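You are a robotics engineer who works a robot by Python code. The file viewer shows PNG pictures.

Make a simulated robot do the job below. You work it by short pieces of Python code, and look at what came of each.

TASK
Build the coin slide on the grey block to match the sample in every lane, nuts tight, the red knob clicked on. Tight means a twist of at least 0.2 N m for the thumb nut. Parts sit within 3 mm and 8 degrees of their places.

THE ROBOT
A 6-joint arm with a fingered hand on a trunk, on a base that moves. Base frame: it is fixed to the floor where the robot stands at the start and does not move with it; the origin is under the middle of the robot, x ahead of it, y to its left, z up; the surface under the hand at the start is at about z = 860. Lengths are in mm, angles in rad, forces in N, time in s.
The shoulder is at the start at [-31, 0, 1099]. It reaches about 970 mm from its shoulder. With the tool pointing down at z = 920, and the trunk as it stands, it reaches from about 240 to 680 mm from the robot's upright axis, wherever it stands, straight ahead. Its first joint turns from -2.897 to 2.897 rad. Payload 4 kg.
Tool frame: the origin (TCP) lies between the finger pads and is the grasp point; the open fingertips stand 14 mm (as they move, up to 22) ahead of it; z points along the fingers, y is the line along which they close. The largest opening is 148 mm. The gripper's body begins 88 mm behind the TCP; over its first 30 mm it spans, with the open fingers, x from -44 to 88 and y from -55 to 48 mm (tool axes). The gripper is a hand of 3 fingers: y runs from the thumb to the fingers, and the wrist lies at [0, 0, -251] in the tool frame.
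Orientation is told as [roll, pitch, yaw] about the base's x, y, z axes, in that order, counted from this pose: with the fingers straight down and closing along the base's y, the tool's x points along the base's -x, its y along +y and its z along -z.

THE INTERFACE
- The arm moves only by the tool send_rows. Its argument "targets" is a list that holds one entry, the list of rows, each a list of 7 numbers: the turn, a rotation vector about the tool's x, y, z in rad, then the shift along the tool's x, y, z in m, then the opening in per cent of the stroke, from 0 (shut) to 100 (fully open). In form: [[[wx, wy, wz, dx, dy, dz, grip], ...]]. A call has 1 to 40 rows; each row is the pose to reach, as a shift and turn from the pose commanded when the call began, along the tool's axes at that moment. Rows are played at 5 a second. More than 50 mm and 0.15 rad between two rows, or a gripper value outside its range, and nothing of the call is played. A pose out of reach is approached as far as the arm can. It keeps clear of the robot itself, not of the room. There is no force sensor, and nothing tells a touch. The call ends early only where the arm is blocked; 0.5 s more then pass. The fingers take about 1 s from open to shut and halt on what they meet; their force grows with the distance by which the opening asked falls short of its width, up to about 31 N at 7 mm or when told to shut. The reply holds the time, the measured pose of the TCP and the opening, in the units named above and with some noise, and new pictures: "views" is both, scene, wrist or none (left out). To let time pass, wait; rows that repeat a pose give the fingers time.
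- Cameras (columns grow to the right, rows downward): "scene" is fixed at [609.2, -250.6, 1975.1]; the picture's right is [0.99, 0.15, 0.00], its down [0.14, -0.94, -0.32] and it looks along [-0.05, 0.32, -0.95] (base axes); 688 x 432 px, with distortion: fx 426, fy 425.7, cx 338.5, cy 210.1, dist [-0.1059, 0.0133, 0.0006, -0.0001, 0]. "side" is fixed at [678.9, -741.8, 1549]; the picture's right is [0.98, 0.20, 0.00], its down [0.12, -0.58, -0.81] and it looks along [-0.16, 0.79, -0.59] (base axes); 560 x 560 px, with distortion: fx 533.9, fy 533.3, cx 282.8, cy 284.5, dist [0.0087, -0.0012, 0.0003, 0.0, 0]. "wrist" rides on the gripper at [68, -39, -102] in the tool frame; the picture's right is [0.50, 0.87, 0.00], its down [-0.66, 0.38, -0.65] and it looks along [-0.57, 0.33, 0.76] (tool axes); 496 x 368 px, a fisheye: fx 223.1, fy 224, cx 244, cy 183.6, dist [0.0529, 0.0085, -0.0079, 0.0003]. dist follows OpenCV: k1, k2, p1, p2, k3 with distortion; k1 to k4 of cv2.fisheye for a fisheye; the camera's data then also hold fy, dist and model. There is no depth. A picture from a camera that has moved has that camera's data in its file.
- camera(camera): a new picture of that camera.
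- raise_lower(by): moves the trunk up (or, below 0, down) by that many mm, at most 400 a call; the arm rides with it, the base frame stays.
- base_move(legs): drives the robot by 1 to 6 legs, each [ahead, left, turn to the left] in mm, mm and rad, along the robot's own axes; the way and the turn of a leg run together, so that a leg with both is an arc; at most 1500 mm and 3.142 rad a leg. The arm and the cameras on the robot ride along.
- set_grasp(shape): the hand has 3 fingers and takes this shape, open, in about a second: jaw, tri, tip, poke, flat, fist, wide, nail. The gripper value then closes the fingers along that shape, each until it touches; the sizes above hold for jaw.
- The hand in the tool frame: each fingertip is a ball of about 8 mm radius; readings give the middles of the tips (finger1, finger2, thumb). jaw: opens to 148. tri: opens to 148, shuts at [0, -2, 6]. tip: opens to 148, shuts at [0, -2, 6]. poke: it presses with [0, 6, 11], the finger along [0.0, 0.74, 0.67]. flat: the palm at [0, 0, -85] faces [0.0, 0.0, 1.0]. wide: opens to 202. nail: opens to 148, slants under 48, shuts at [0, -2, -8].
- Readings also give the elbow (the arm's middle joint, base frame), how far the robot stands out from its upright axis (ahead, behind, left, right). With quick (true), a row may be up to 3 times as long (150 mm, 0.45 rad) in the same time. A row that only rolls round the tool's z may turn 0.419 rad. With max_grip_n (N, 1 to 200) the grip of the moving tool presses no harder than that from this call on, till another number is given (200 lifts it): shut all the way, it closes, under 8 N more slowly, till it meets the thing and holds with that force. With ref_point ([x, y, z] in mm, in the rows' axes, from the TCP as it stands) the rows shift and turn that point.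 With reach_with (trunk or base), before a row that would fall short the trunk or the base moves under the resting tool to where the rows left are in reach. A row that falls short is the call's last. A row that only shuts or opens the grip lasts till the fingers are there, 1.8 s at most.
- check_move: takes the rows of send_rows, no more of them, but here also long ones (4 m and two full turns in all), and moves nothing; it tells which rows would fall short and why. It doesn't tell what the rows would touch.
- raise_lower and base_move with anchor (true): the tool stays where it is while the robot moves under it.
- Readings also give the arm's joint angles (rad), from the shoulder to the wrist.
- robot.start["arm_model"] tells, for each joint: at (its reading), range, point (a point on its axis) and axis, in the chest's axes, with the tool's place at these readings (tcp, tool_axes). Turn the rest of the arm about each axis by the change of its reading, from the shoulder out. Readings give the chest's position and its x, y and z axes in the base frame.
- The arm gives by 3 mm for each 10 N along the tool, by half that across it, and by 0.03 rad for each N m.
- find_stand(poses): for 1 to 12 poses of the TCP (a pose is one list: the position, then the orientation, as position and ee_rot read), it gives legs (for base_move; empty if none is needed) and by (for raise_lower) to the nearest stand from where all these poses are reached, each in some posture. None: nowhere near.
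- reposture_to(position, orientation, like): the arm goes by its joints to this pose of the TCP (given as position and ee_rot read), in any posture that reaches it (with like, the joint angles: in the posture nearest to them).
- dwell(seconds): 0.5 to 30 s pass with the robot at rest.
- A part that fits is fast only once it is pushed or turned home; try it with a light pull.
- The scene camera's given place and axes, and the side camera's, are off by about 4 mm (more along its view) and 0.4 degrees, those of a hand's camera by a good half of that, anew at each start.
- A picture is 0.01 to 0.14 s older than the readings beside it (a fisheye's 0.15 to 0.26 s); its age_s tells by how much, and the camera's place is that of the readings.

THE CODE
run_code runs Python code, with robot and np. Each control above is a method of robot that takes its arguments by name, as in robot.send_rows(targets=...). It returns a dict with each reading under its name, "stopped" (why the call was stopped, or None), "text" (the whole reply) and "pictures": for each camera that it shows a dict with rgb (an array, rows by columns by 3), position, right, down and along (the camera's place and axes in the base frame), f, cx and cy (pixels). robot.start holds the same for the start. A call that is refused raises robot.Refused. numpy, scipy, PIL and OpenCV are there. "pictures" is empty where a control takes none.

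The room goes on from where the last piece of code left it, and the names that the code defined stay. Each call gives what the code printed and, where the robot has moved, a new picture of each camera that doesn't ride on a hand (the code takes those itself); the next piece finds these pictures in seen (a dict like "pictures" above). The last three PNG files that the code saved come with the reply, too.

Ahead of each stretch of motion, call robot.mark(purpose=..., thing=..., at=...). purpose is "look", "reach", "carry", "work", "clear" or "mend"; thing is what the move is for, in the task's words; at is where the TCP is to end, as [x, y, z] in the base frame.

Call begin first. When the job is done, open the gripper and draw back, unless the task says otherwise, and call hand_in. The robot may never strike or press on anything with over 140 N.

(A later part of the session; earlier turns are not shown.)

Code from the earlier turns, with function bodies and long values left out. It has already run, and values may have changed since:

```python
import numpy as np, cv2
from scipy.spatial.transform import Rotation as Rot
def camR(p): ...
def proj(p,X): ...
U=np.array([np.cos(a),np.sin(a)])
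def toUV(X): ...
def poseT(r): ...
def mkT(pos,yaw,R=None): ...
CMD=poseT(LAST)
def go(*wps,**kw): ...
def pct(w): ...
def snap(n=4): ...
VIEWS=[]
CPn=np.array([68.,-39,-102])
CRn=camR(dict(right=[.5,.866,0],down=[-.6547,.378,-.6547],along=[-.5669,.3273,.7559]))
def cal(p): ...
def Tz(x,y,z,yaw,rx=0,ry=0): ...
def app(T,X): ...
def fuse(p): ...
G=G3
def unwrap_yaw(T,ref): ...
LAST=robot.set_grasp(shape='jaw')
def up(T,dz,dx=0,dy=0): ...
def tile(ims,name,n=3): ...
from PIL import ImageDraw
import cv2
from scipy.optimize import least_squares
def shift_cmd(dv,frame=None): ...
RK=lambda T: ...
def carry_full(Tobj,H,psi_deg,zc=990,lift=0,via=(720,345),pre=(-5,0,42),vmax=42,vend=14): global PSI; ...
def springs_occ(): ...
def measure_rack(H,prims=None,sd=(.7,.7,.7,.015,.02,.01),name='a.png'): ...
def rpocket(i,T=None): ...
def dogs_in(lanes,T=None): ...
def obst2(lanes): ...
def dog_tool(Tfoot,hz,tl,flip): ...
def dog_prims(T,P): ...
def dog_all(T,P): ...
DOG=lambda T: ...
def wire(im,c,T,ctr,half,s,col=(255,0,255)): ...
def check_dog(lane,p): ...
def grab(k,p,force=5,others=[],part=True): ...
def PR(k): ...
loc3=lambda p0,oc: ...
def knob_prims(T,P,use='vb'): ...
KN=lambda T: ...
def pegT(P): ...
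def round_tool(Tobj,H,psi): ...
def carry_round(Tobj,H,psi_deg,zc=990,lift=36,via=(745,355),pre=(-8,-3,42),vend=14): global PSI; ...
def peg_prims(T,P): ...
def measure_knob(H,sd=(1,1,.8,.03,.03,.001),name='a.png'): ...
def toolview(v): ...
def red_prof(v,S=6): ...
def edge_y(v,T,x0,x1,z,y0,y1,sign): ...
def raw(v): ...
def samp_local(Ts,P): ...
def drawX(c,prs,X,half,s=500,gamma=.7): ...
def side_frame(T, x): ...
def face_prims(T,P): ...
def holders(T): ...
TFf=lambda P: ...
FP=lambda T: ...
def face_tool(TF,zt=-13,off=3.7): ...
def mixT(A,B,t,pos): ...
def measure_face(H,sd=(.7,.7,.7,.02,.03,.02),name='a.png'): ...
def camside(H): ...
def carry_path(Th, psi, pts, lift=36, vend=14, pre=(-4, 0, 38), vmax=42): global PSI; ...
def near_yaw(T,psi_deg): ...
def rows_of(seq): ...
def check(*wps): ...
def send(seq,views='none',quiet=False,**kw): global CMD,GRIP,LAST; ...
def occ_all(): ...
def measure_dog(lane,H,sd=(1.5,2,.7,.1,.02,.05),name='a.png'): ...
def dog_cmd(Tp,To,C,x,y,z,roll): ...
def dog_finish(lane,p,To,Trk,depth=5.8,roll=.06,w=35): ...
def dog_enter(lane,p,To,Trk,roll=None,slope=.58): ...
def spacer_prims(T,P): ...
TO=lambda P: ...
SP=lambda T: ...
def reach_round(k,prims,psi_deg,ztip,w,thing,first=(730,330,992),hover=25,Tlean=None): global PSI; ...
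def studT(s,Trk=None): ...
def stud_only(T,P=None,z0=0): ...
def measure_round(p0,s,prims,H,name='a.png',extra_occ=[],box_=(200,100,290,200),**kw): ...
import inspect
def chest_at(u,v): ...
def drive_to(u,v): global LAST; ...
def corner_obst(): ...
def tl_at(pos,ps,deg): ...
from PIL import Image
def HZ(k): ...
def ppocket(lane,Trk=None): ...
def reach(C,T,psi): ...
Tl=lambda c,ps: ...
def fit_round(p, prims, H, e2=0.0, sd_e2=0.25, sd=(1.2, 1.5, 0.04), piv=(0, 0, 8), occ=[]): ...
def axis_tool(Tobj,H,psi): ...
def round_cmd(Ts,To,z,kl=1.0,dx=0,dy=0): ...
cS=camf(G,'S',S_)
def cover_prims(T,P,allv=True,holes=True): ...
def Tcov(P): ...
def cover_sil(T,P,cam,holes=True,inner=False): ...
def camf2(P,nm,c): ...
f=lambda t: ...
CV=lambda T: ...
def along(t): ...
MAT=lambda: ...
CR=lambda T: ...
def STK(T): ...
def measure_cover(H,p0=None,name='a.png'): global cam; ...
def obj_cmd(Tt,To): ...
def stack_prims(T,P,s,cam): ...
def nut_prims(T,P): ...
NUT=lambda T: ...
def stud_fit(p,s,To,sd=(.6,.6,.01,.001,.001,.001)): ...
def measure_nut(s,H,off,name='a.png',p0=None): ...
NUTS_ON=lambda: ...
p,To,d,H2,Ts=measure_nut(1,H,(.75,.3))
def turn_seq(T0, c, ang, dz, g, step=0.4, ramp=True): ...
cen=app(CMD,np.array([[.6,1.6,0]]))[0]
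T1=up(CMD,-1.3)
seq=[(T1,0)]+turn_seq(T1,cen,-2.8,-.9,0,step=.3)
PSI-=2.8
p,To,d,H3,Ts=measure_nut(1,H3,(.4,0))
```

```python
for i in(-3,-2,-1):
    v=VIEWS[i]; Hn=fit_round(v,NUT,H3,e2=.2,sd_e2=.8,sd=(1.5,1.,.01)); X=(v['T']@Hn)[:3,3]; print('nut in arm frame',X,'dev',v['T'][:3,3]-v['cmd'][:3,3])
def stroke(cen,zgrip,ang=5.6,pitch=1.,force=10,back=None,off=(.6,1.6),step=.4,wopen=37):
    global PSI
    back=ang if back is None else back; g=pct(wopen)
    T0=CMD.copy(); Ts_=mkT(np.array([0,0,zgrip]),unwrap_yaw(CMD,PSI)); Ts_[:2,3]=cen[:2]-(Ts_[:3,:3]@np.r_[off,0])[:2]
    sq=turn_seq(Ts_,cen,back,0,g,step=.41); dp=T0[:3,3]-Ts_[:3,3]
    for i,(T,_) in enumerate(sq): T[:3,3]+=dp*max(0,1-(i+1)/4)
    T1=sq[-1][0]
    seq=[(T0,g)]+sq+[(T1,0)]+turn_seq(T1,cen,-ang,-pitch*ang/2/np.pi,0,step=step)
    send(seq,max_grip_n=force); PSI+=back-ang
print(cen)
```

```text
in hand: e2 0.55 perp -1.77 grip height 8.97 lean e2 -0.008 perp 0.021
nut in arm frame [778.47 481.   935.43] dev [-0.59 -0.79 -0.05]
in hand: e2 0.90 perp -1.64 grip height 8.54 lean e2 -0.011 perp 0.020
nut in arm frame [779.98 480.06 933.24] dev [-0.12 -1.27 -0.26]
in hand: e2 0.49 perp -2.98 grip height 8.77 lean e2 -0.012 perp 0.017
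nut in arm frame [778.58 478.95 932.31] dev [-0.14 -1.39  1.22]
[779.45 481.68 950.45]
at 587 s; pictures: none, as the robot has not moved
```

```python
cen=np.array([779.3,481.3,0])
stroke(cen,948.3,force=10)
p,To,d,H3,Ts=measure_nut(1,H3@Tz(0,0,-1.5,0),(.4,0)); print(LAST['joint angles'],(VIEWS[-1]['T']@H3)[:3,3])
```

```text
t 595.8 pos [779.8, 482.0, 947.0] dev [-0.26 -0.83 -0.41] w 22.1 tips [[19.4, 10.3, 5.9], [-14.8, 8.3, 5.9], [-0.1, -16.1, 5.0]]
rest pos [779.97 482.03 947.07] rot [  -1.84   -0.74 2323.78] dev [-0.09 -0.8  -0.34] [ 1.8 -0.8 -0. ] w 22.0 [[19.4, 10.3, 5.9], [-14.8, 8.3, 5.9], [-0.1, -16.1, 5.0]]
in hand: e2 0.44 perp -3.23 grip height 9.87 lean e2 -0.009 perp 0.013
view shift [ 1.21  0.66 -0.6   2.06  0.01  1.35] slide 62.86 0.37 0.0052
nut foot vs stud [-0.73 -0.79 37.05] axis [0.01 0.01 1.  ]
[-0.649, 1.168, 0.0, 0.621, -0.045, 1.292, 2.854] [778.5  478.99 931.19]
at 596 s; pictures: scene, side, a.png
```

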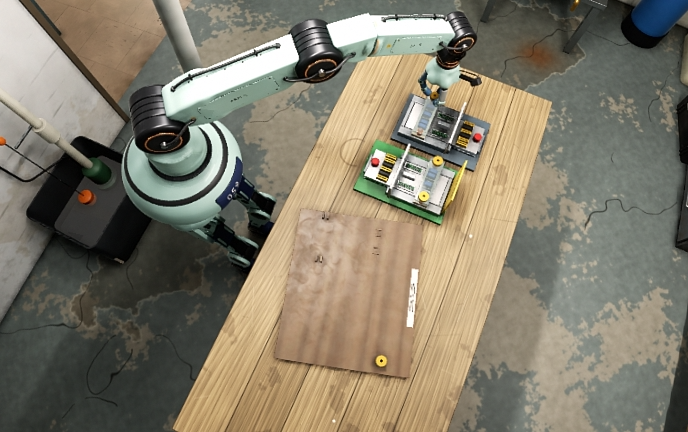

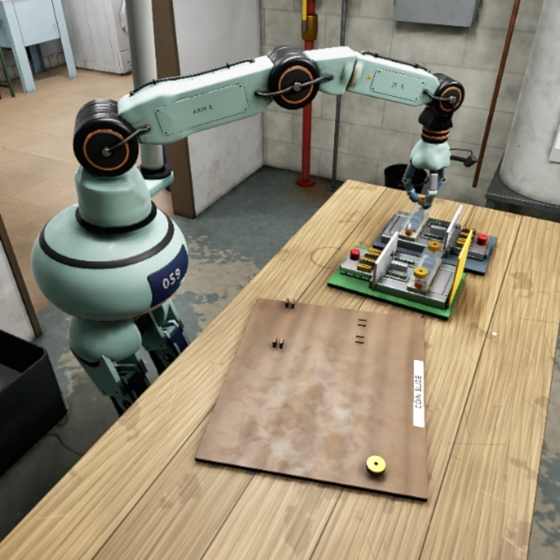

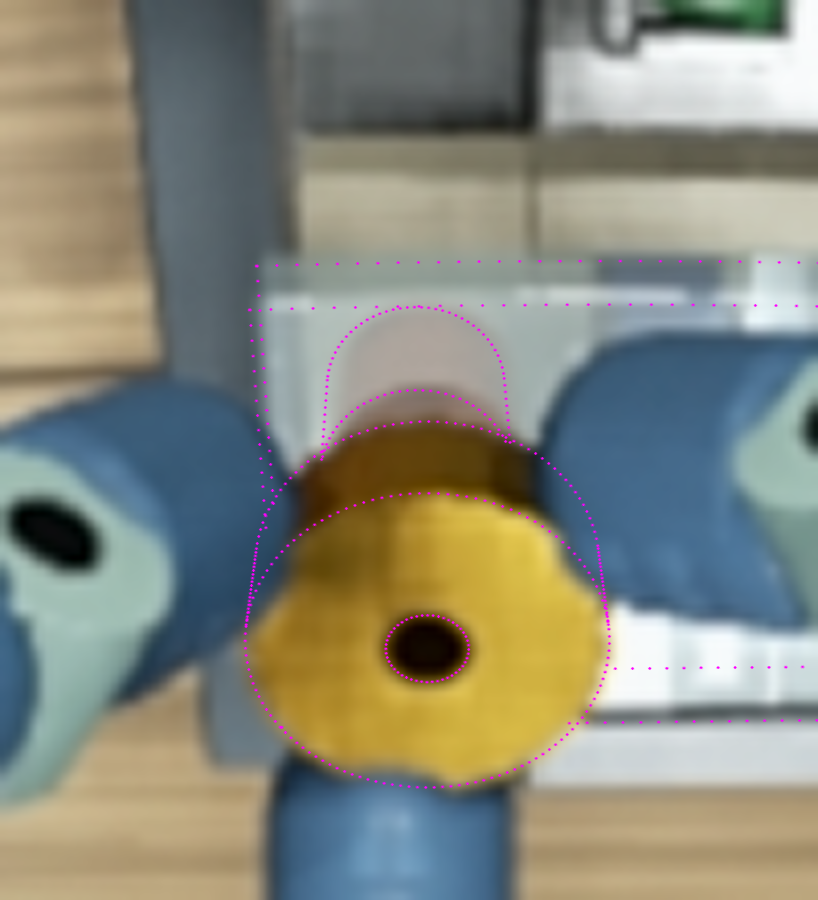

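```python
stroke(cen,947.7,force=10,pitch=1.15)
p,To,d,H3,Ts=measure_nut(1,H3@Tz(0,0,-.5,0),(.4,0)); print(LAST['joint angles'],(VIEWS[-1]['T']@H3)[:3,3])
```

```text
t 604.8 pos [780.8, 482.2, 945.9] dev [ 0.74 -0.63 -0.78] w 21.9 tips [[18.2, 10.7, 5.3], [-14.8, 8.3, 5.9], [-0.1, -14.9, 5.9]]
rest pos [780.91 482.49 945.83] rot [   4.74   -0.57 2326.87] dev [ 0.86 -0.34 -0.85] [-2.8  3.8  3.1] w 21.8 [[18.2, 10.7, 5.3], [-14.8, 8.3, 5.9], [-0.1, -14.9, 5.9]]
in hand: e2 0.45 perp -3.43 grip height 9.74 lean e2 -0.005 perp 0.002
view shift [ 0.05  0.57 -0.45  2.72 -0.4   4.01] slide 62.53 0.32 0.0028
nut foot vs stud [-1.03 -0.65 36.11] axis [0.01 0.   1.  ]
[-0.649, 1.18, 0.0, 0.599, -0.047, 1.307, 2.854] [779.39 479.29 930.11]
at 605 s; pictures: scene, side, a.png
```

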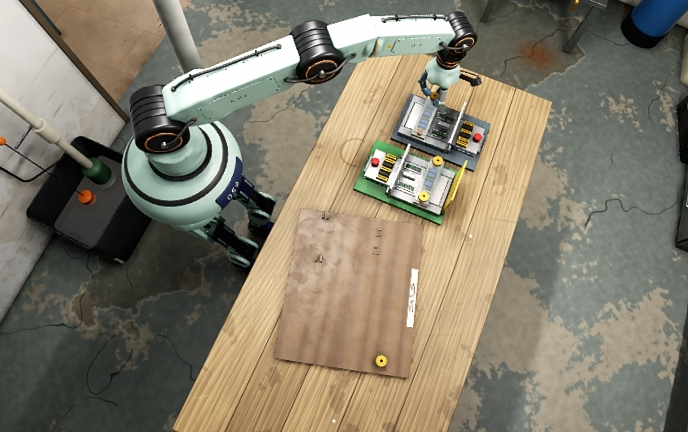

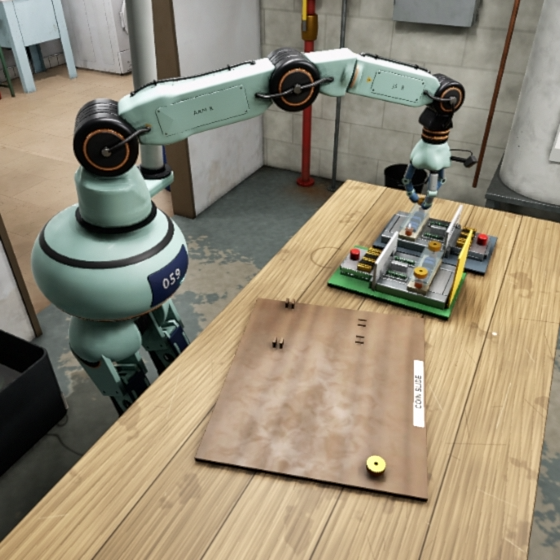

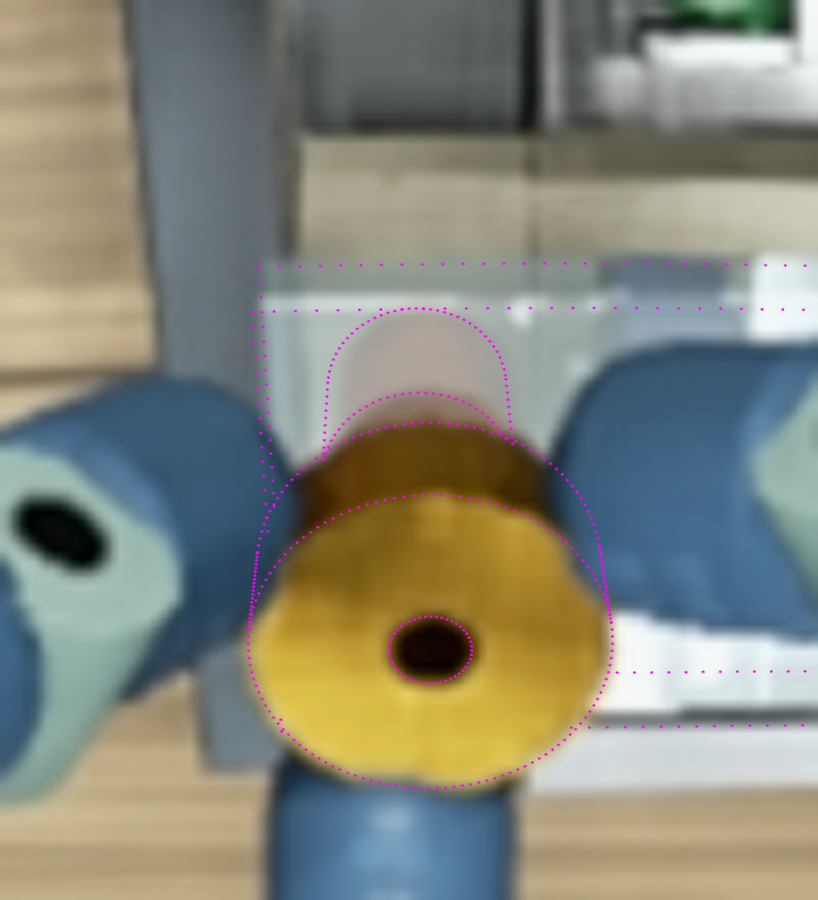

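```python
def yaw_read(n=16):
    Y=[];Q=[];F=[]
    for i in range(n):
        r=robot.camera(camera='side'); 
        if 'ee_rot' not in r: r=robot.dwell(seconds=.5)
        Y.append(Rot.from_matrix(poseT(r)[:3,:3]@CMD[:3,:3].T).as_rotvec()[2]); Q.append(r['joint angles'][6])
    print('yaw lag mrad %.1f +- %.1f'%(np.mean(Y)*1000,np.std(Y)*1000/np.sqrt(n)),'q7 %.4f +- %.4f'%(np.mean(Q),np.std(Q)/np.sqrt(n)),'t',r['clock'],r['fingertips']); return np.mean(Y),np.mean(Q)
r=robot.camera(camera='side'); print([k_ for k_ in r])
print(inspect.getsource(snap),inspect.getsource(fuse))
```

```text
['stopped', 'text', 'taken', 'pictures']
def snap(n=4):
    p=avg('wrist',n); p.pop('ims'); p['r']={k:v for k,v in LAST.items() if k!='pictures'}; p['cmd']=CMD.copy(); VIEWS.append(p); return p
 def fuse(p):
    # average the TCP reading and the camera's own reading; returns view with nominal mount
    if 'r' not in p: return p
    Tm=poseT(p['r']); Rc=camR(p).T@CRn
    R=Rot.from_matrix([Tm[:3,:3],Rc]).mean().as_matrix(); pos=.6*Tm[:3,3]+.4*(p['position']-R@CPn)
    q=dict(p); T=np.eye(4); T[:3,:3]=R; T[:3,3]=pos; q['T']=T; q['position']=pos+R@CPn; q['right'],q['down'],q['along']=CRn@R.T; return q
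at 605 s; pictures: none, as the robot has not moved
```

```python
def yaw_read(n=12):
    Y=[];ims=[];Pz=[]
    for i in range(n):
        c=robot.camera(camera='wrist')['pictures']['wrist']; Rc=camR(c).T@CRn
        Y.append(Rot.from_matrix(Rc@CMD[:3,:3].T).as_rotvec()); ims.append(c['rgb'].astype(np.float32)); Pz.append(c['position'])
    Y=np.array(Y)*1000; q=dict(c); q['rgb']=np.mean(ims,0)
    print('rot dev mrad',Y.mean(0).round(1),'+-',(Y.std(0)/np.sqrt(n)).round(2),'cam',np.mean(Pz,0).round(2)); return Y.mean(0),q
ya,ia=yaw_read()
send([(CMD.copy(),pct(37))]); LAST=robot.dwell(seconds=.5)
yb,ib=yaw_read(); print('released twist N m',(ya-yb)[2]/30)
```

```text
rot dev mrad [-3.   3.4  3.9] +- [0. 0. 0.] cam [ 856.5  460.8 1047.5]
t 606.4 pos [780.1, 483.7, 946.9] dev [0.04 0.87 0.22] w 36.4 tips [[22.9, 15.0, 5.6], [-22.4, 13.1, 5.8], [-0.2, -25.8, 6.2]]
rot dev mrad [-2.4  1.3  2.5] +- [0. 0. 0.] cam [ 857.   461.  1048.5]
released twist N m 0.048799397621318144
at 607 s; pictures: scene, side
```

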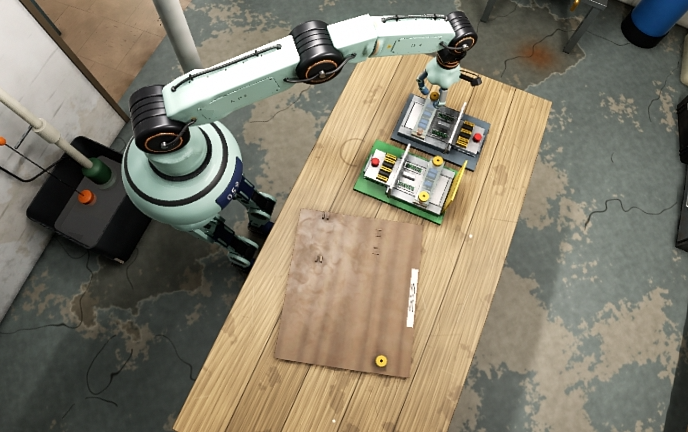

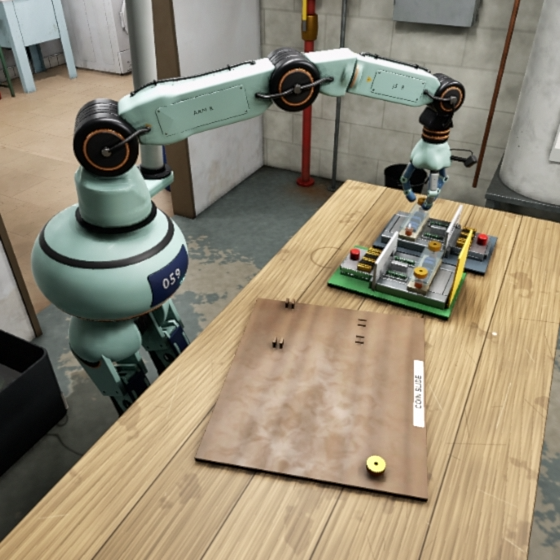

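```python
def rays(c,uv):
    K=np.array([[c['f'],0,c['cx']],[0,c['fy'],c['cy']],[0,0,1.]]); x=(uv[:,0]-c['cx'])/c['f']; y=(uv[:,1]-c['cy'])/c['fy']; td=np.hypot(x,y); th=td.copy(); k_=c['dist']
    for i in range(8): th=td/(1+k_[0]*th**2+k_[1]*th**4+k_[2]*th**6+k_[3]*th**8)
    s=np.sin(th)/np.maximum(td,1e-9); return np.c_[x*s,y*s,np.cos(th)]@np.array([c['right'],c['down'],c['along']])
def rel_rot(a,b,show=None):
    # turn (base axes) and shift of the camera from picture a to picture b, from features of the room and the table
    g=lambda c:np.clip(255*(c['rgb'].mean(2)/255.)**.7,0,255).astype(np.uint8)
    A,B=g(a),g(b); m=np.zeros_like(A); yy,xx=np.mgrid[:368,:496]; m[(np.hypot(xx-244,yy-184)<238)&(yy<290)]=255
    m[(yy>110)&(xx>70)&(xx<420)]=0
    m[(yy>215)&(yy<285)&(((xx>168)&(xx<215))|((xx>272)&(xx<318)))]=255
    pts=cv2.goodFeaturesToTrack(A,500,.004,5,mask=m); p1,st,er=cv2.calcOpticalFlowPyrLK(A,B,pts,None,winSize=(11,11),maxLevel=2,criteria=(3,50,.001))
    ok=st[:,0]==1; u0=pts[ok,0].astype(float); u1=p1[ok,0].astype(float); r0=rays(a,u0); r1=rays(a,u1); C=np.array(a['position'])
    t=np.where(r0[:,2]<-.05,(C[2]-885)/np.maximum(-r0[:,2],.05),2500.); X=r0*t[:,None]; onT=np.abs((C+X)[:,:2]@U-520)<420; t=np.where(onT&(t<1200),t,2200.); X=r0*t[:,None]
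    def f(x):
        Y=(X-x[3:])@Rot.from_rotvec(x[:3]/1000).as_matrix(); Y/=np.linalg.norm(Y,axis=1)[:,None]; return ((Y-r1)*223).ravel()
    s=least_squares(f,np.zeros(6),loss='soft_l1',f_scale=.08); res=np.linalg.norm(s.fun.reshape(-1,3),axis=1)
    print('turn mrad',s.x[:3].round(2),'shift',s.x[3:].round(2),'n',len(res),'far',int((t>1000).sum()),'median px',np.median(res).round(3))
    if show:
        im=Image.fromarray(A).convert('RGB').resize((992,736)); dr=ImageDraw.Draw(im)
        for q0,q1,tt,rr in zip(u0,u1,t,res): dr.line([q0[0]*2,q0[1]*2,q0[0]*2+(q1-q0)[0]*20,q0[1]*2+(q1-q0)[1]*20],fill=(255,0,0) if rr>.25 else((0,255,0) if tt<1000 else(0,128,255)))
        im.save(show)
    return s.x
x=rel_rot(ia,ib,'a.png')
```

```text
turn mrad [-0.75 -1.5   0.82] shift [0.12 0.1  0.71] n 427 far 0 median px 0.289
at 607 s; pictures: a.png
```

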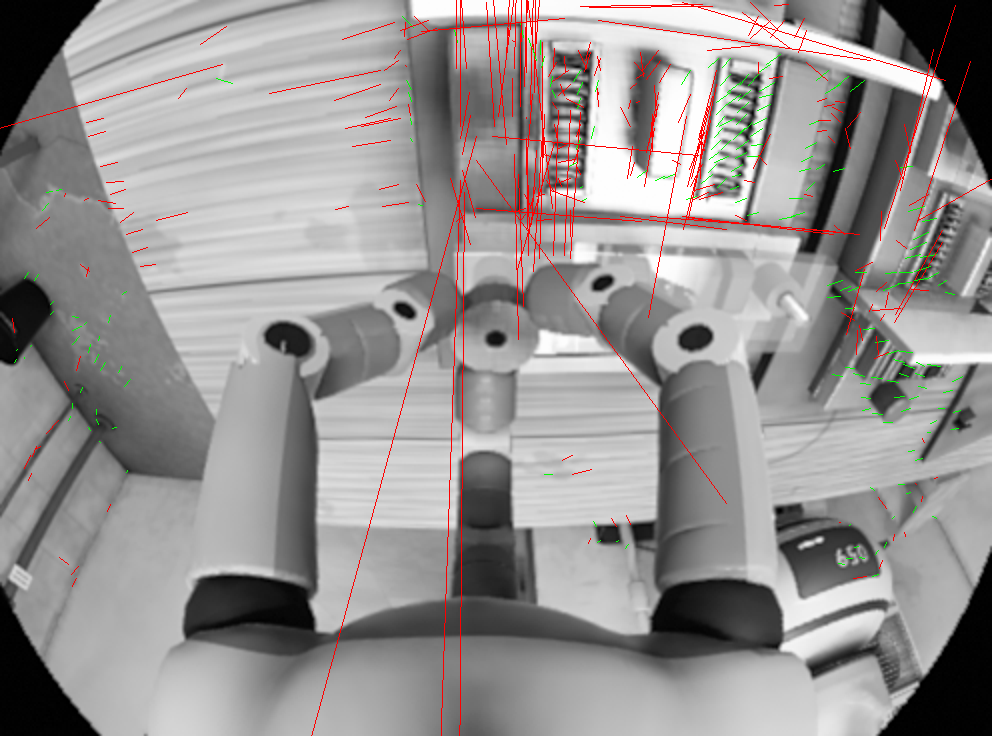

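```python
def hit(c,px,z):
    s=least_squares(lambda x:proj(c,np.array([[x[0],x[1],z]]))[0]-px,[700.,300.]); return toUV(np.array([s.x[0],s.x[1],z]))
print([hit(cS,np.array(px,float),860).round() for px in[(371,37),(551,101),(175,430),(440,430)]])
def rewind(cen,zgrip,back,force,off=(.6,1.6),wopen=37,opened=False):
    global PSI
    g=pct(wopen); T0=CMD.copy(); Ts_=mkT(np.array([0,0,zgrip]),unwrap_yaw(CMD,PSI)); Ts_[:2,3]=cen[:2]-(Ts_[:3,:3]@np.r_[off,0])[:2]
    sq=turn_seq(Ts_,cen,back,0,g,step=.41); dp=T0[:3,3]-Ts_[:3,3]
    for i,(T,_) in enumerate(sq): T[:3,3]+=dp*max(0,1-(i+1)/4)
    send(([] if opened else [(T0,g)])+sq+[(sq[-1][0],0)],max_grip_n=force); PSI+=back
def twist(ang,pitch=1.15,step=.3):
    global PSI
    r=send(turn_seq(CMD.copy(),cen,-ang,-pitch*ang/2/np.pi,0,step=step),quiet=True); PSI-=ang; return gauge()
def gauge():
    global LAST
    r=LAST; e=Rot.from_matrix(poseT(r)[:3,:3]@CMD[:3,:3].T).as_rotvec()*1000
    c=robot.camera(camera='wrist')['pictures']['wrist']; e2=Rot.from_matrix(camR(c).T@CRn@CMD[:3,:3].T).as_rotvec()*1000
    f=np.array(r['fingertips']); an=np.degrees(np.arctan2(f[:,1],f[:,0]))-[30,150,-90]
    print('t',r['clock'],'lag',e.round(1),e2.round(1),'dev',(poseT(r)[:3,3]-CMD[:3,3]).round(1),'q7',r['joint angles'][6],'w',r['gripper_width'],'tips',r['fingertips'],'tip angles',an.round(1)); return c
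rewind(cen,946.8,5.6,18,opened=True); c0=gauge()
c1=twist(1.85)
tile([Image.fromarray(c_['rgb']).crop((190,110,300,220)).resize((550,550),Image.BICUBIC) for c_ in(c0,c1)],'a.png',2)
```

```text
[array([363., 859., 860.]), array([976., 867., 860.]), array([ 363., -419.,  860.]), array([ 957., -156.,  860.])]
t 611.7 pos [781.0, 483.0, 946.2] dev [ 0.15  0.99 -0.6 ] w 22.0 tips [[19.1, 10.7, 5.8], [-15.5, 8.4, 4.8], [0.3, -16.5, 5.3]]
t 611.7 lag [-1.1  1.9  0.4] [-2.7 -0.8 -0.7] dev [ 0.1  1.  -0.6] q7 -2.744 w 22.0 tips [[19.1, 10.7, 5.8], [-15.5, 8.4, 4.8], [0.3, -16.5, 5.3]] tip angles [-0.7  1.5  1. ]
t 613.7 lag [ 0.1 -4.1 -6.6] [-2.2 -4.1 -3.9] dev [ 1.5 -1.4 -0.4] q7 -0.894 w 22.0 tips [[18.6, 10.1, 4.9], [-15.3, 7.4, 5.0], [0.3, -16.5, 5.3]] tip angles [-1.5  4.2  1. ]
at 614 s; pictures: scene, side, a.png
```

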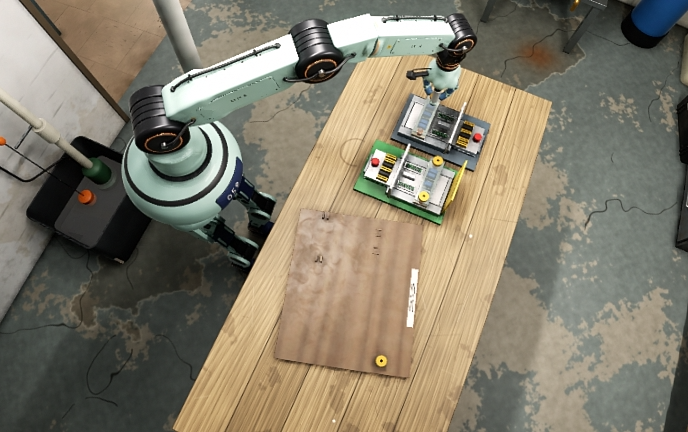

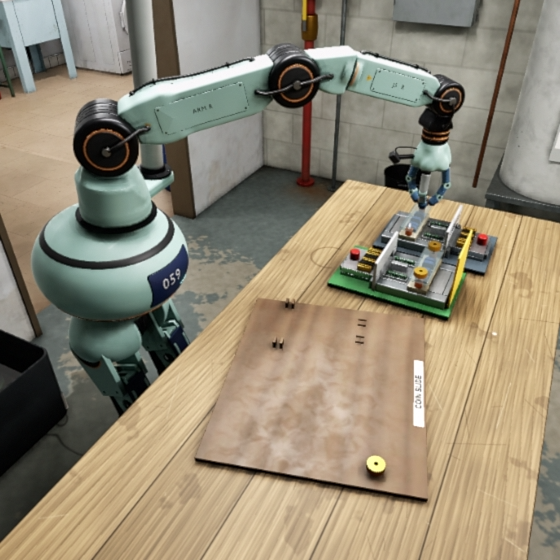

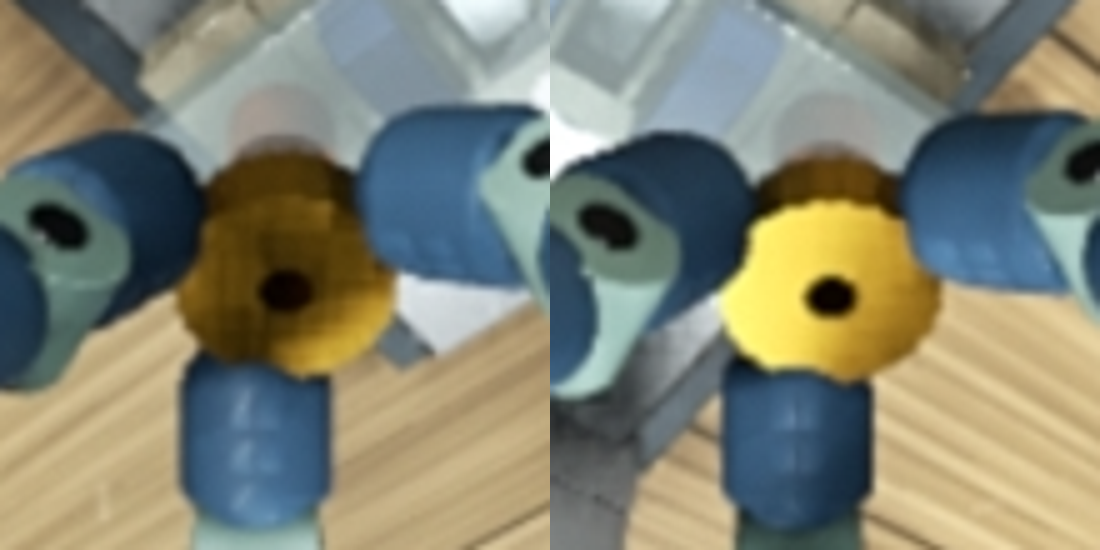

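```python
c2=twist(1.85)
tile([Image.fromarray(c_['rgb']).crop((190,110,300,220)).resize((550,550),Image.BICUBIC) for c_ in(c1,c2)],'a.png',2)
```

```text
t 615.6 lag [-5.1 -5.2 -1.6] [-4.2 -2.1 -3.6] dev [-1.5 -2.1 -0.2] q7 0.962 w 22.4 tips [[18.6, 10.1, 4.9], [-14.9, 8.2, 4.9], [0.3, -16.5, 5.3]] tip angles [-1.5  1.2  1. ]
at 616 s; pictures: scene, side, a.png
```

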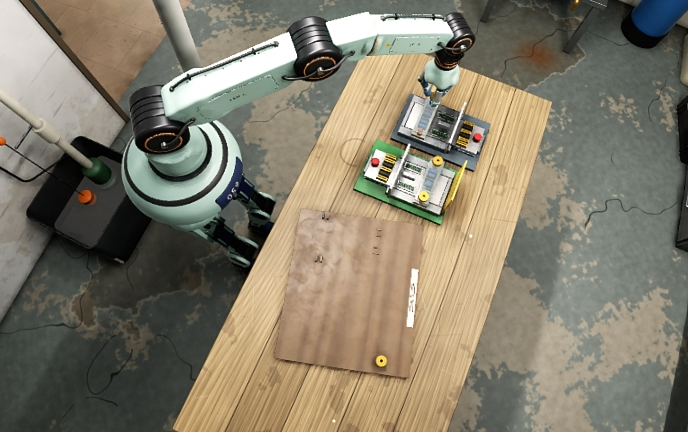

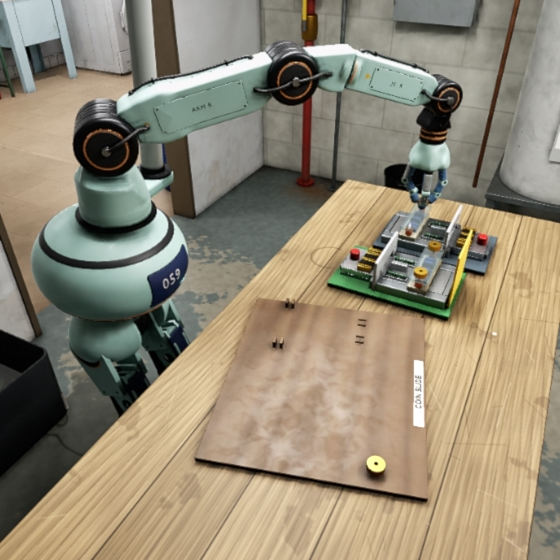

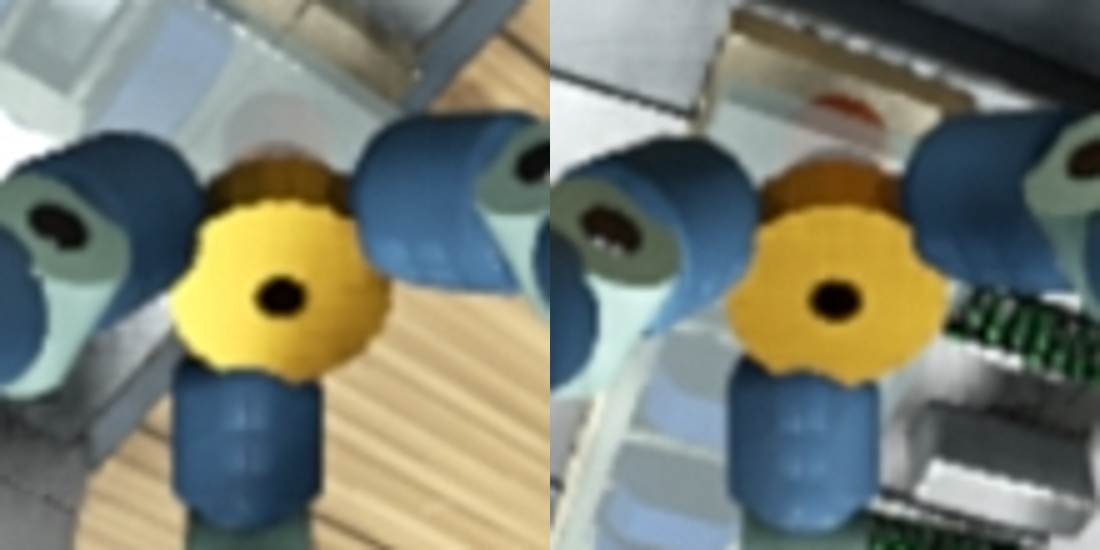

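```python
c3=twist(1.9)
p,To,d,H3,Ts=measure_nut(1,H3,(.4,0)); print(LAST['joint angles'],(VIEWS[-1]['T']@H3)[:3,3])
tile([Image.fromarray(c_['rgb']).crop((190,110,300,220)).resize((550,550),Image.BICUBIC) for c_ in(c2,c3)],'b.png',2)
```

```text
t 617.8 lag [-4.2  1.5  1.2] [-4.5  1.1  1.2] dev [ 0.   0.1 -0.5] q7 2.857 w 21.1 tips [[19.3, 10.4, 6.0], [-14.9, 8.2, 4.9], [0.2, -14.6, 5.3]] tip angles [-1.7  1.2  0.8]
rest pos [780.62 483.12 945.02] rot [   4.      2.24 2325.81] dev [ 0.57  0.29 -0.75] [-4.4  1.4  2. ] w 21.8 [[19.3, 10.4, 6.0], [-14.9, 8.2, 4.9], [0.2, -14.6, 5.3]]
in hand: e2 0.20 perp -3.66 grip height 9.69 lean e2 -0.007 perp -0.005
view shift [ 0.63  0.25 -0.29  1.85  0.07  0.32] slide 62.75 0.36 0.005
nut foot vs stud [-0.59 -0.46 35.52] axis [ 0.01 -0.01  1.  ]
[-0.651, 1.18, 0.0, 0.602, -0.049, 1.306, 2.855] [779.31 479.67 929.35]
at 618 s; pictures: scene, side, a.png, b.png
```

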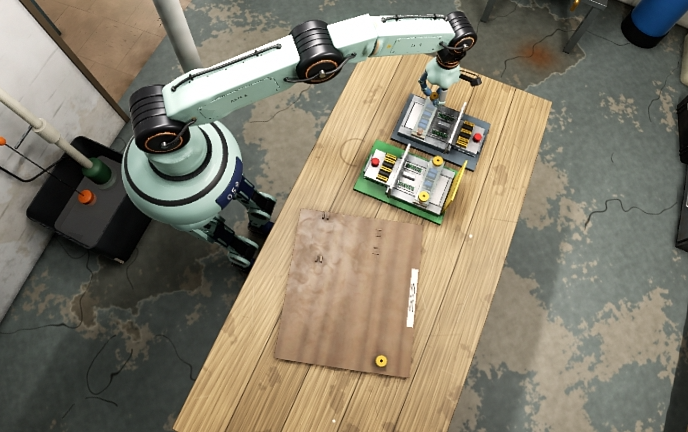

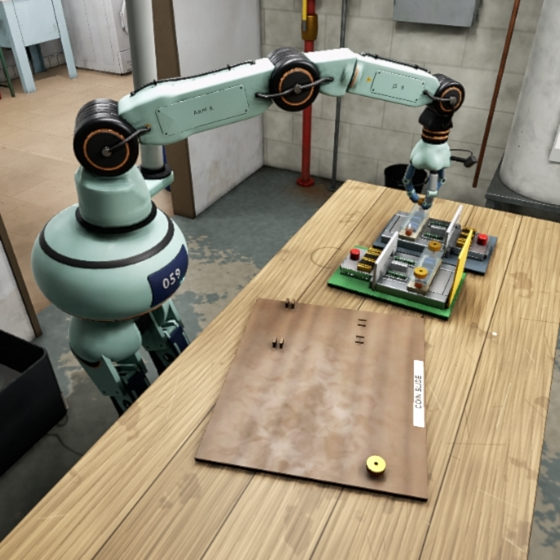

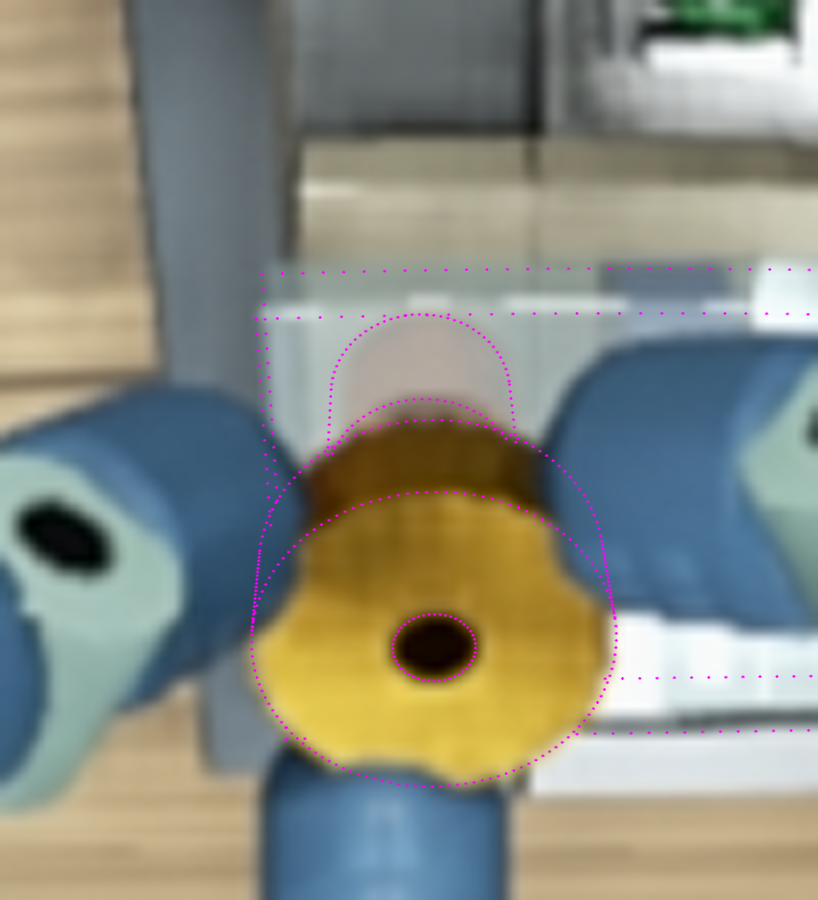

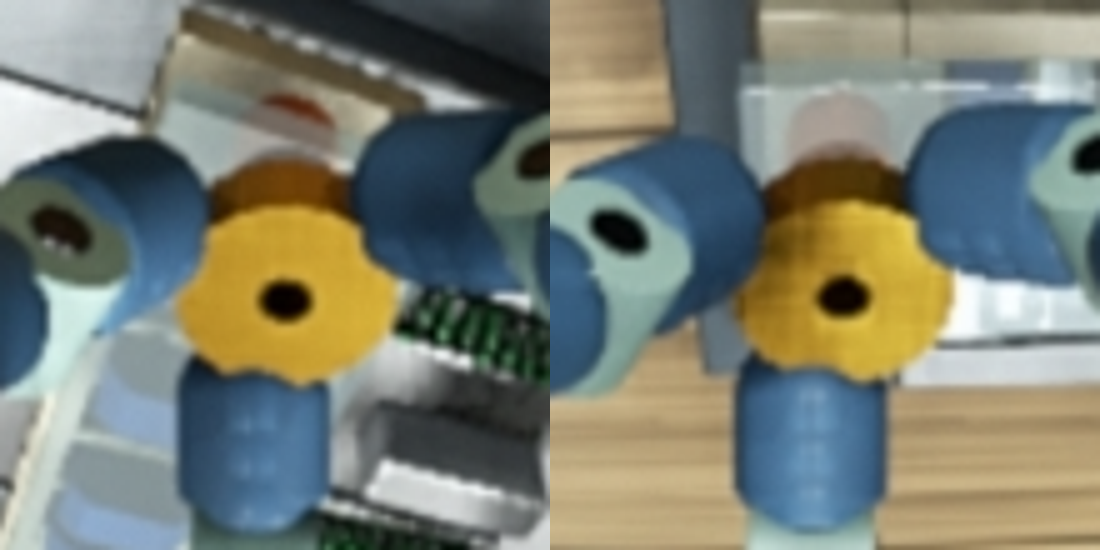

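```python
def tool_view(c):
    Rc=camR(c).T@CRn; T=np.eye(4); T[:3,:3]=Rc; T[:3,3]=np.array(c['position'])-Rc@CPn; q=dict(c); q['T']=T; return q
def knurl(c,Hn,show=True):
    v=tool_view(c) if 'T' not in c else c
    Hn=fit_round(v,NUT,Hn,e2=.3,sd_e2=.8,sd=(1.5,1.,.01)); To=v['T']@Hn
    th=np.radians(np.arange(0,360,.5)); rr=np.arange(11,16,.1); TH,RR=np.meshgrid(th,rr)
    top=app(To,np.c_[RR.ravel()*np.cos(TH.ravel()),RR.ravel()*np.sin(TH.ravel()),np.full(TH.size,G['nH'])])
    zz=np.arange(13.5,3.5,-.2); TH2,ZZ=np.meshgrid(th,zz); side=app(To,np.c_[13.3*np.cos(TH2.ravel()),13.3*np.sin(TH2.ravel()),ZZ.ravel()])
    o=[]
    for X,sh in((top,TH.shape),(side,TH2.shape)):
        px=proj(cal(v),X).reshape(sh+(2,)).astype(np.float32); o.append(cv2.remap((255*(np.clip(v['rgb'],0,255)/255.)**.6).astype(np.float32),px[...,0],px[...,1],cv2.INTER_CUBIC))
    return Image.fromarray(np.clip(np.vstack(o),0,255).astype(np.uint8)).resize((1440,200),Image.BICUBIC)
tile([knurl(c_,H3) for c_ in(c0,c1,c2,c3,VIEWS[-1])],'a.png',1)
```

```text
in hand: e2 -0.16 perp -3.24 grip height 10.06 lean e2 -0.009 perp -0.004
in hand: e2 0.17 perp -2.35 grip height 9.41 lean e2 -0.011 perp -0.007
in hand: e2 0.64 perp -3.12 grip height 9.35 lean e2 -0.008 perp -0.006
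in hand: e2 0.48 perp -4.08 grip height 9.78 lean e2 -0.010 perp -0.008
in hand: e2 0.29 perp -3.65 grip height 9.82 lean e2 -0.008 perp -0.007
at 618 s; pictures: a.png
```

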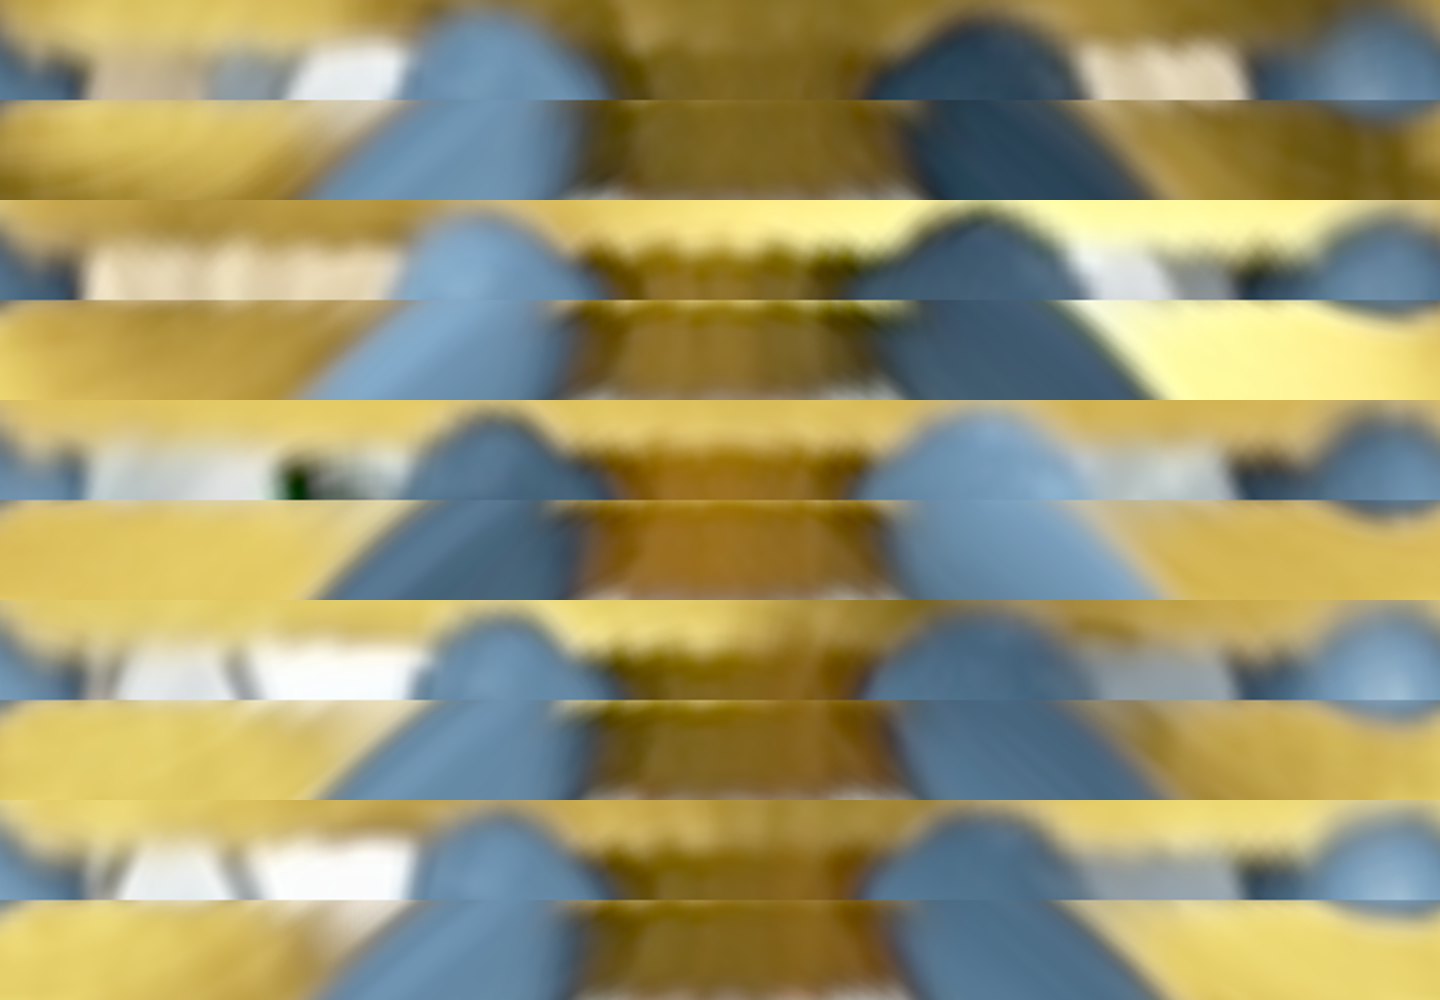

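```python
cen=np.array([779.3,481.0,0])
rewind(cen,946.2,5.6,18,off=(.8,2.0)); c0=gauge()
c1=twist(1.6)
tile([knurl(c_,H3) for c_ in(c0,c1)],'a.png',1)
```

```text
t 624.0 pos [780.9, 484.0, 946.2] dev [-0.34  2.06  0.  ] w 23.5 tips [[18.9, 10.5, 5.2], [-13.4, 7.4, 4.7], [0.8, -17.5, 4.9]]
t 624.0 lag [-4.2  2.7  1.4] [-5.5 -0.3  1.6] dev [-0.3  2.1  0. ] q7 -2.745 w 23.5 tips [[18.9, 10.5, 5.2], [-13.4, 7.4, 4.7], [0.8, -17.5, 4.9]] tip angles [-0.9  1.1  2.6]
t 626.0 lag [-1.  -1.  -5.6] [ 0.2 -0.4 -5.3] dev [ 2.3 -0.5 -0.7] q7 -1.145 w 23.1 tips [[18.5, 10.6, 5.7], [-13.8, 6.9, 5.6], [0.8, -17.5, 4.9]] tip angles [-0.2  3.4  2.6]
in hand: e2 -1.04 perp -3.17 grip height 10.43 lean e2 -0.009 perp -0.003
in hand: e2 -1.02 perp -2.68 grip height 10.19 lean e2 -0.011 perp -0.006
at 626 s; pictures: scene, side, a.png
```

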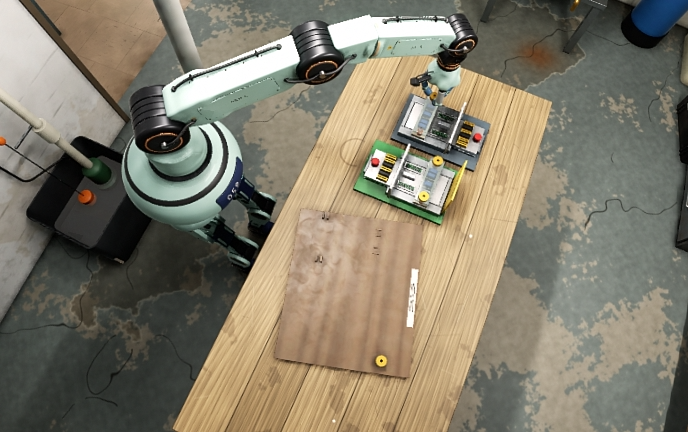

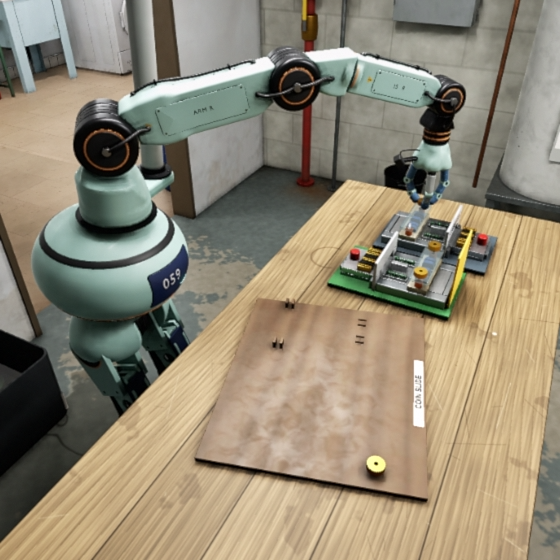

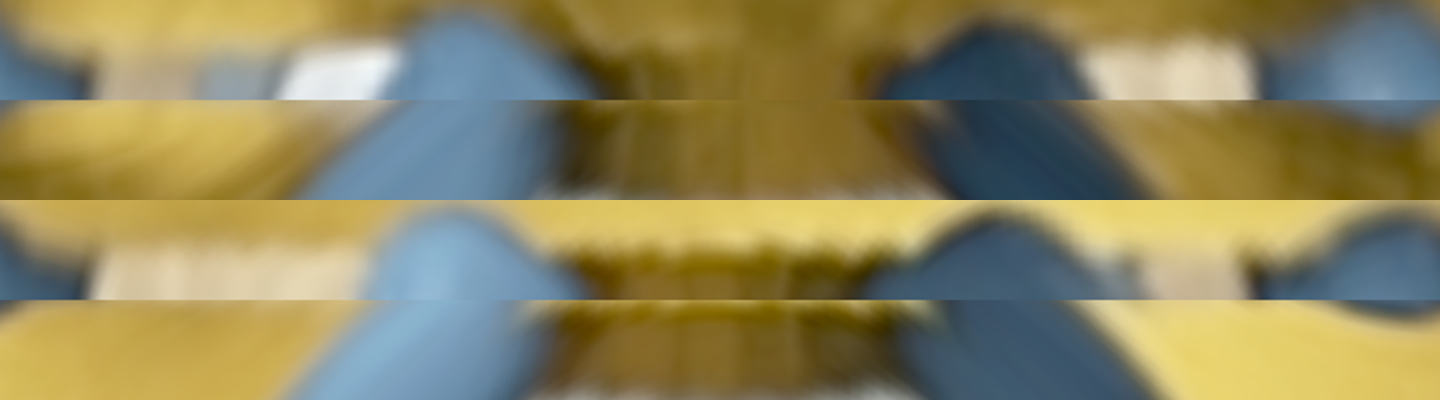

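```python
c2=twist(2.1)
tile([knurl(c_,H3) for c_ in(c0,c1,c2)],'a.png',1)
```

```text
t 628.2 lag [-2.5  5.9 -4.6] [-2.5  6.  -3. ] dev [-0.2 -3.  -0.7] q7 0.956 w 22.6 tips [[18.5, 11.0, 5.5], [-12.4, 9.1, 5.6], [0.8, -17.5, 4.9]] tip angles [ 0.7 -6.3  2.6]
in hand: e2 -1.04 perp -3.17 grip height 10.43 lean e2 -0.009 perp -0.003
in hand: e2 -1.02 perp -2.68 grip height 10.19 lean e2 -0.011 perp -0.006
in hand: e2 -0.32 perp -2.98 grip height 10.44 lean e2 -0.006 perp -0.006
at 628 s; pictures: scene, side, a.png
```

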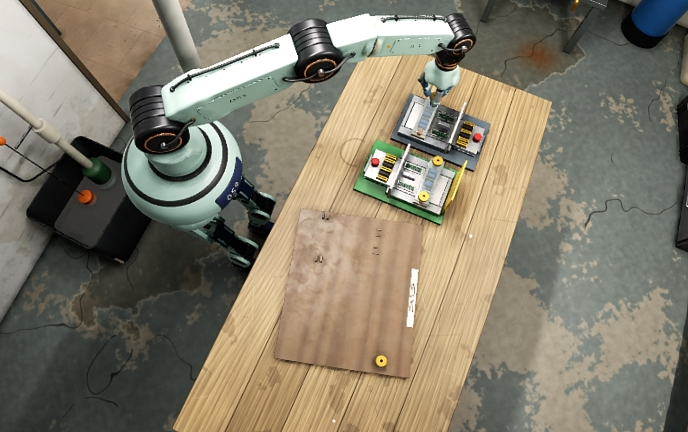

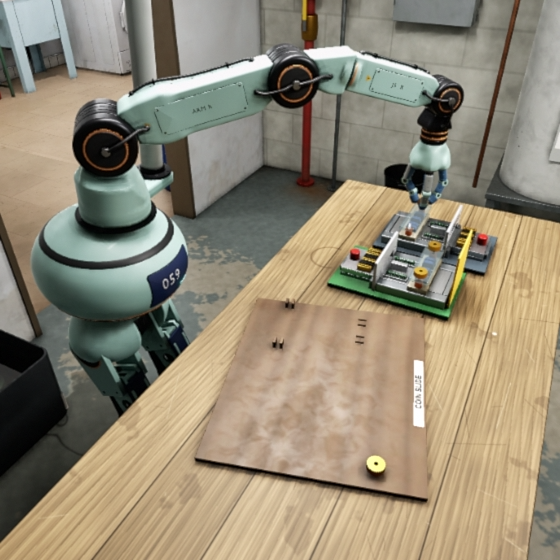

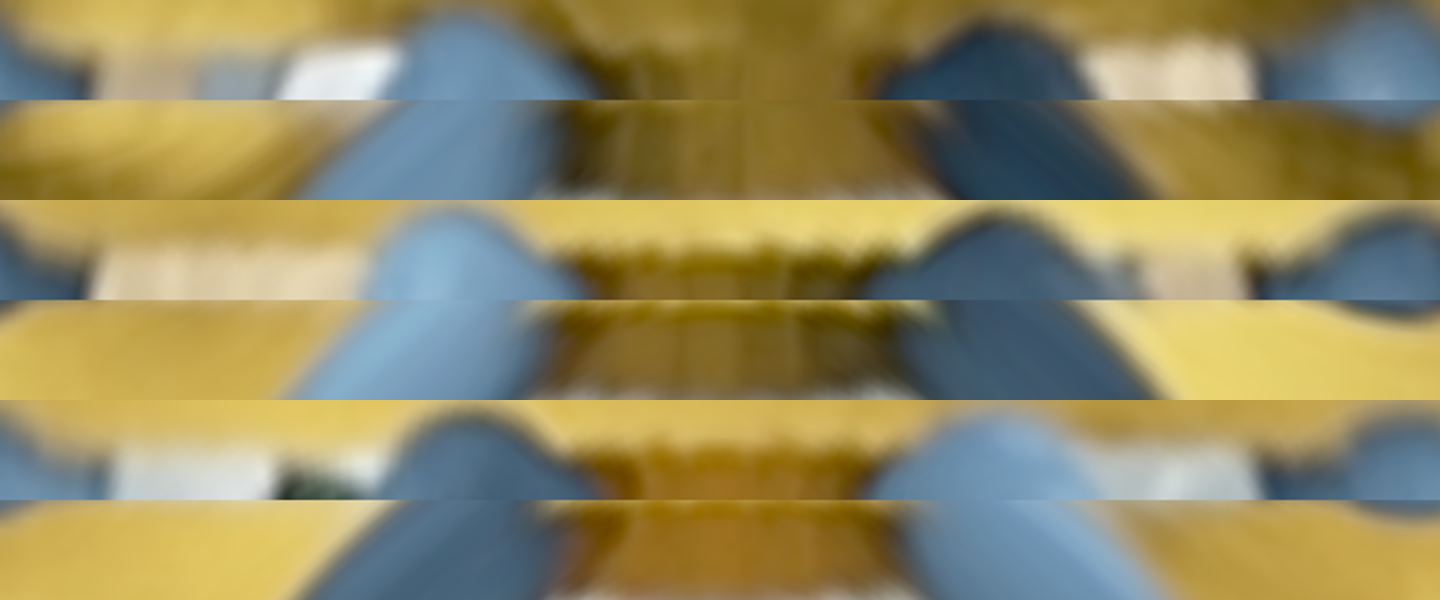

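```python
ya,i2=yaw_read(6)
c3=twist(.3,pitch=0,step=.15)
ya,i3=yaw_read(6)
tile([knurl(c_,H3) for c_ in(c1,i2,i3)],'a.png',1)
tile([Image.fromarray(np.clip(c_['rgb'],0,255).astype(np.uint8)).crop((160,100,330,240)).resize((680,560),Image.BICUBIC) for c_ in(c1,i2,i3)],'b.png',2)
```

```text
rot dev mrad [-2.5  6.  -3. ] +- [0. 0. 0.] cam [ 775.4  556.1 1045.6]
t 629.2 lag [-4.9  2.2 -8.6] [-4.3  3.9 -6.7] dev [-1.6 -3.7 -0.2] q7 1.264 w 22.7 tips [[18.8, 9.3, 4.9], [-13.6, 11.2, 5.8], [0.0, -16.0, 4.6]] tip angles [-3.7 -9.5  0. ]
rot dev mrad [-4.3  3.9 -6.7] +- [0. 0. 0.] cam [ 798.   555.2 1045.9]
in hand: e2 -1.02 perp -2.68 grip height 10.19 lean e2 -0.011 perp -0.006
in hand: e2 -0.35 perp -2.97 grip height 10.41 lean e2 -0.006 perp -0.006
in hand: e2 -0.29 perp -3.17 grip height 10.42 lean e2 -0.007 perp -0.005
at 629 s; pictures: scene, side, a.png, b.png
```

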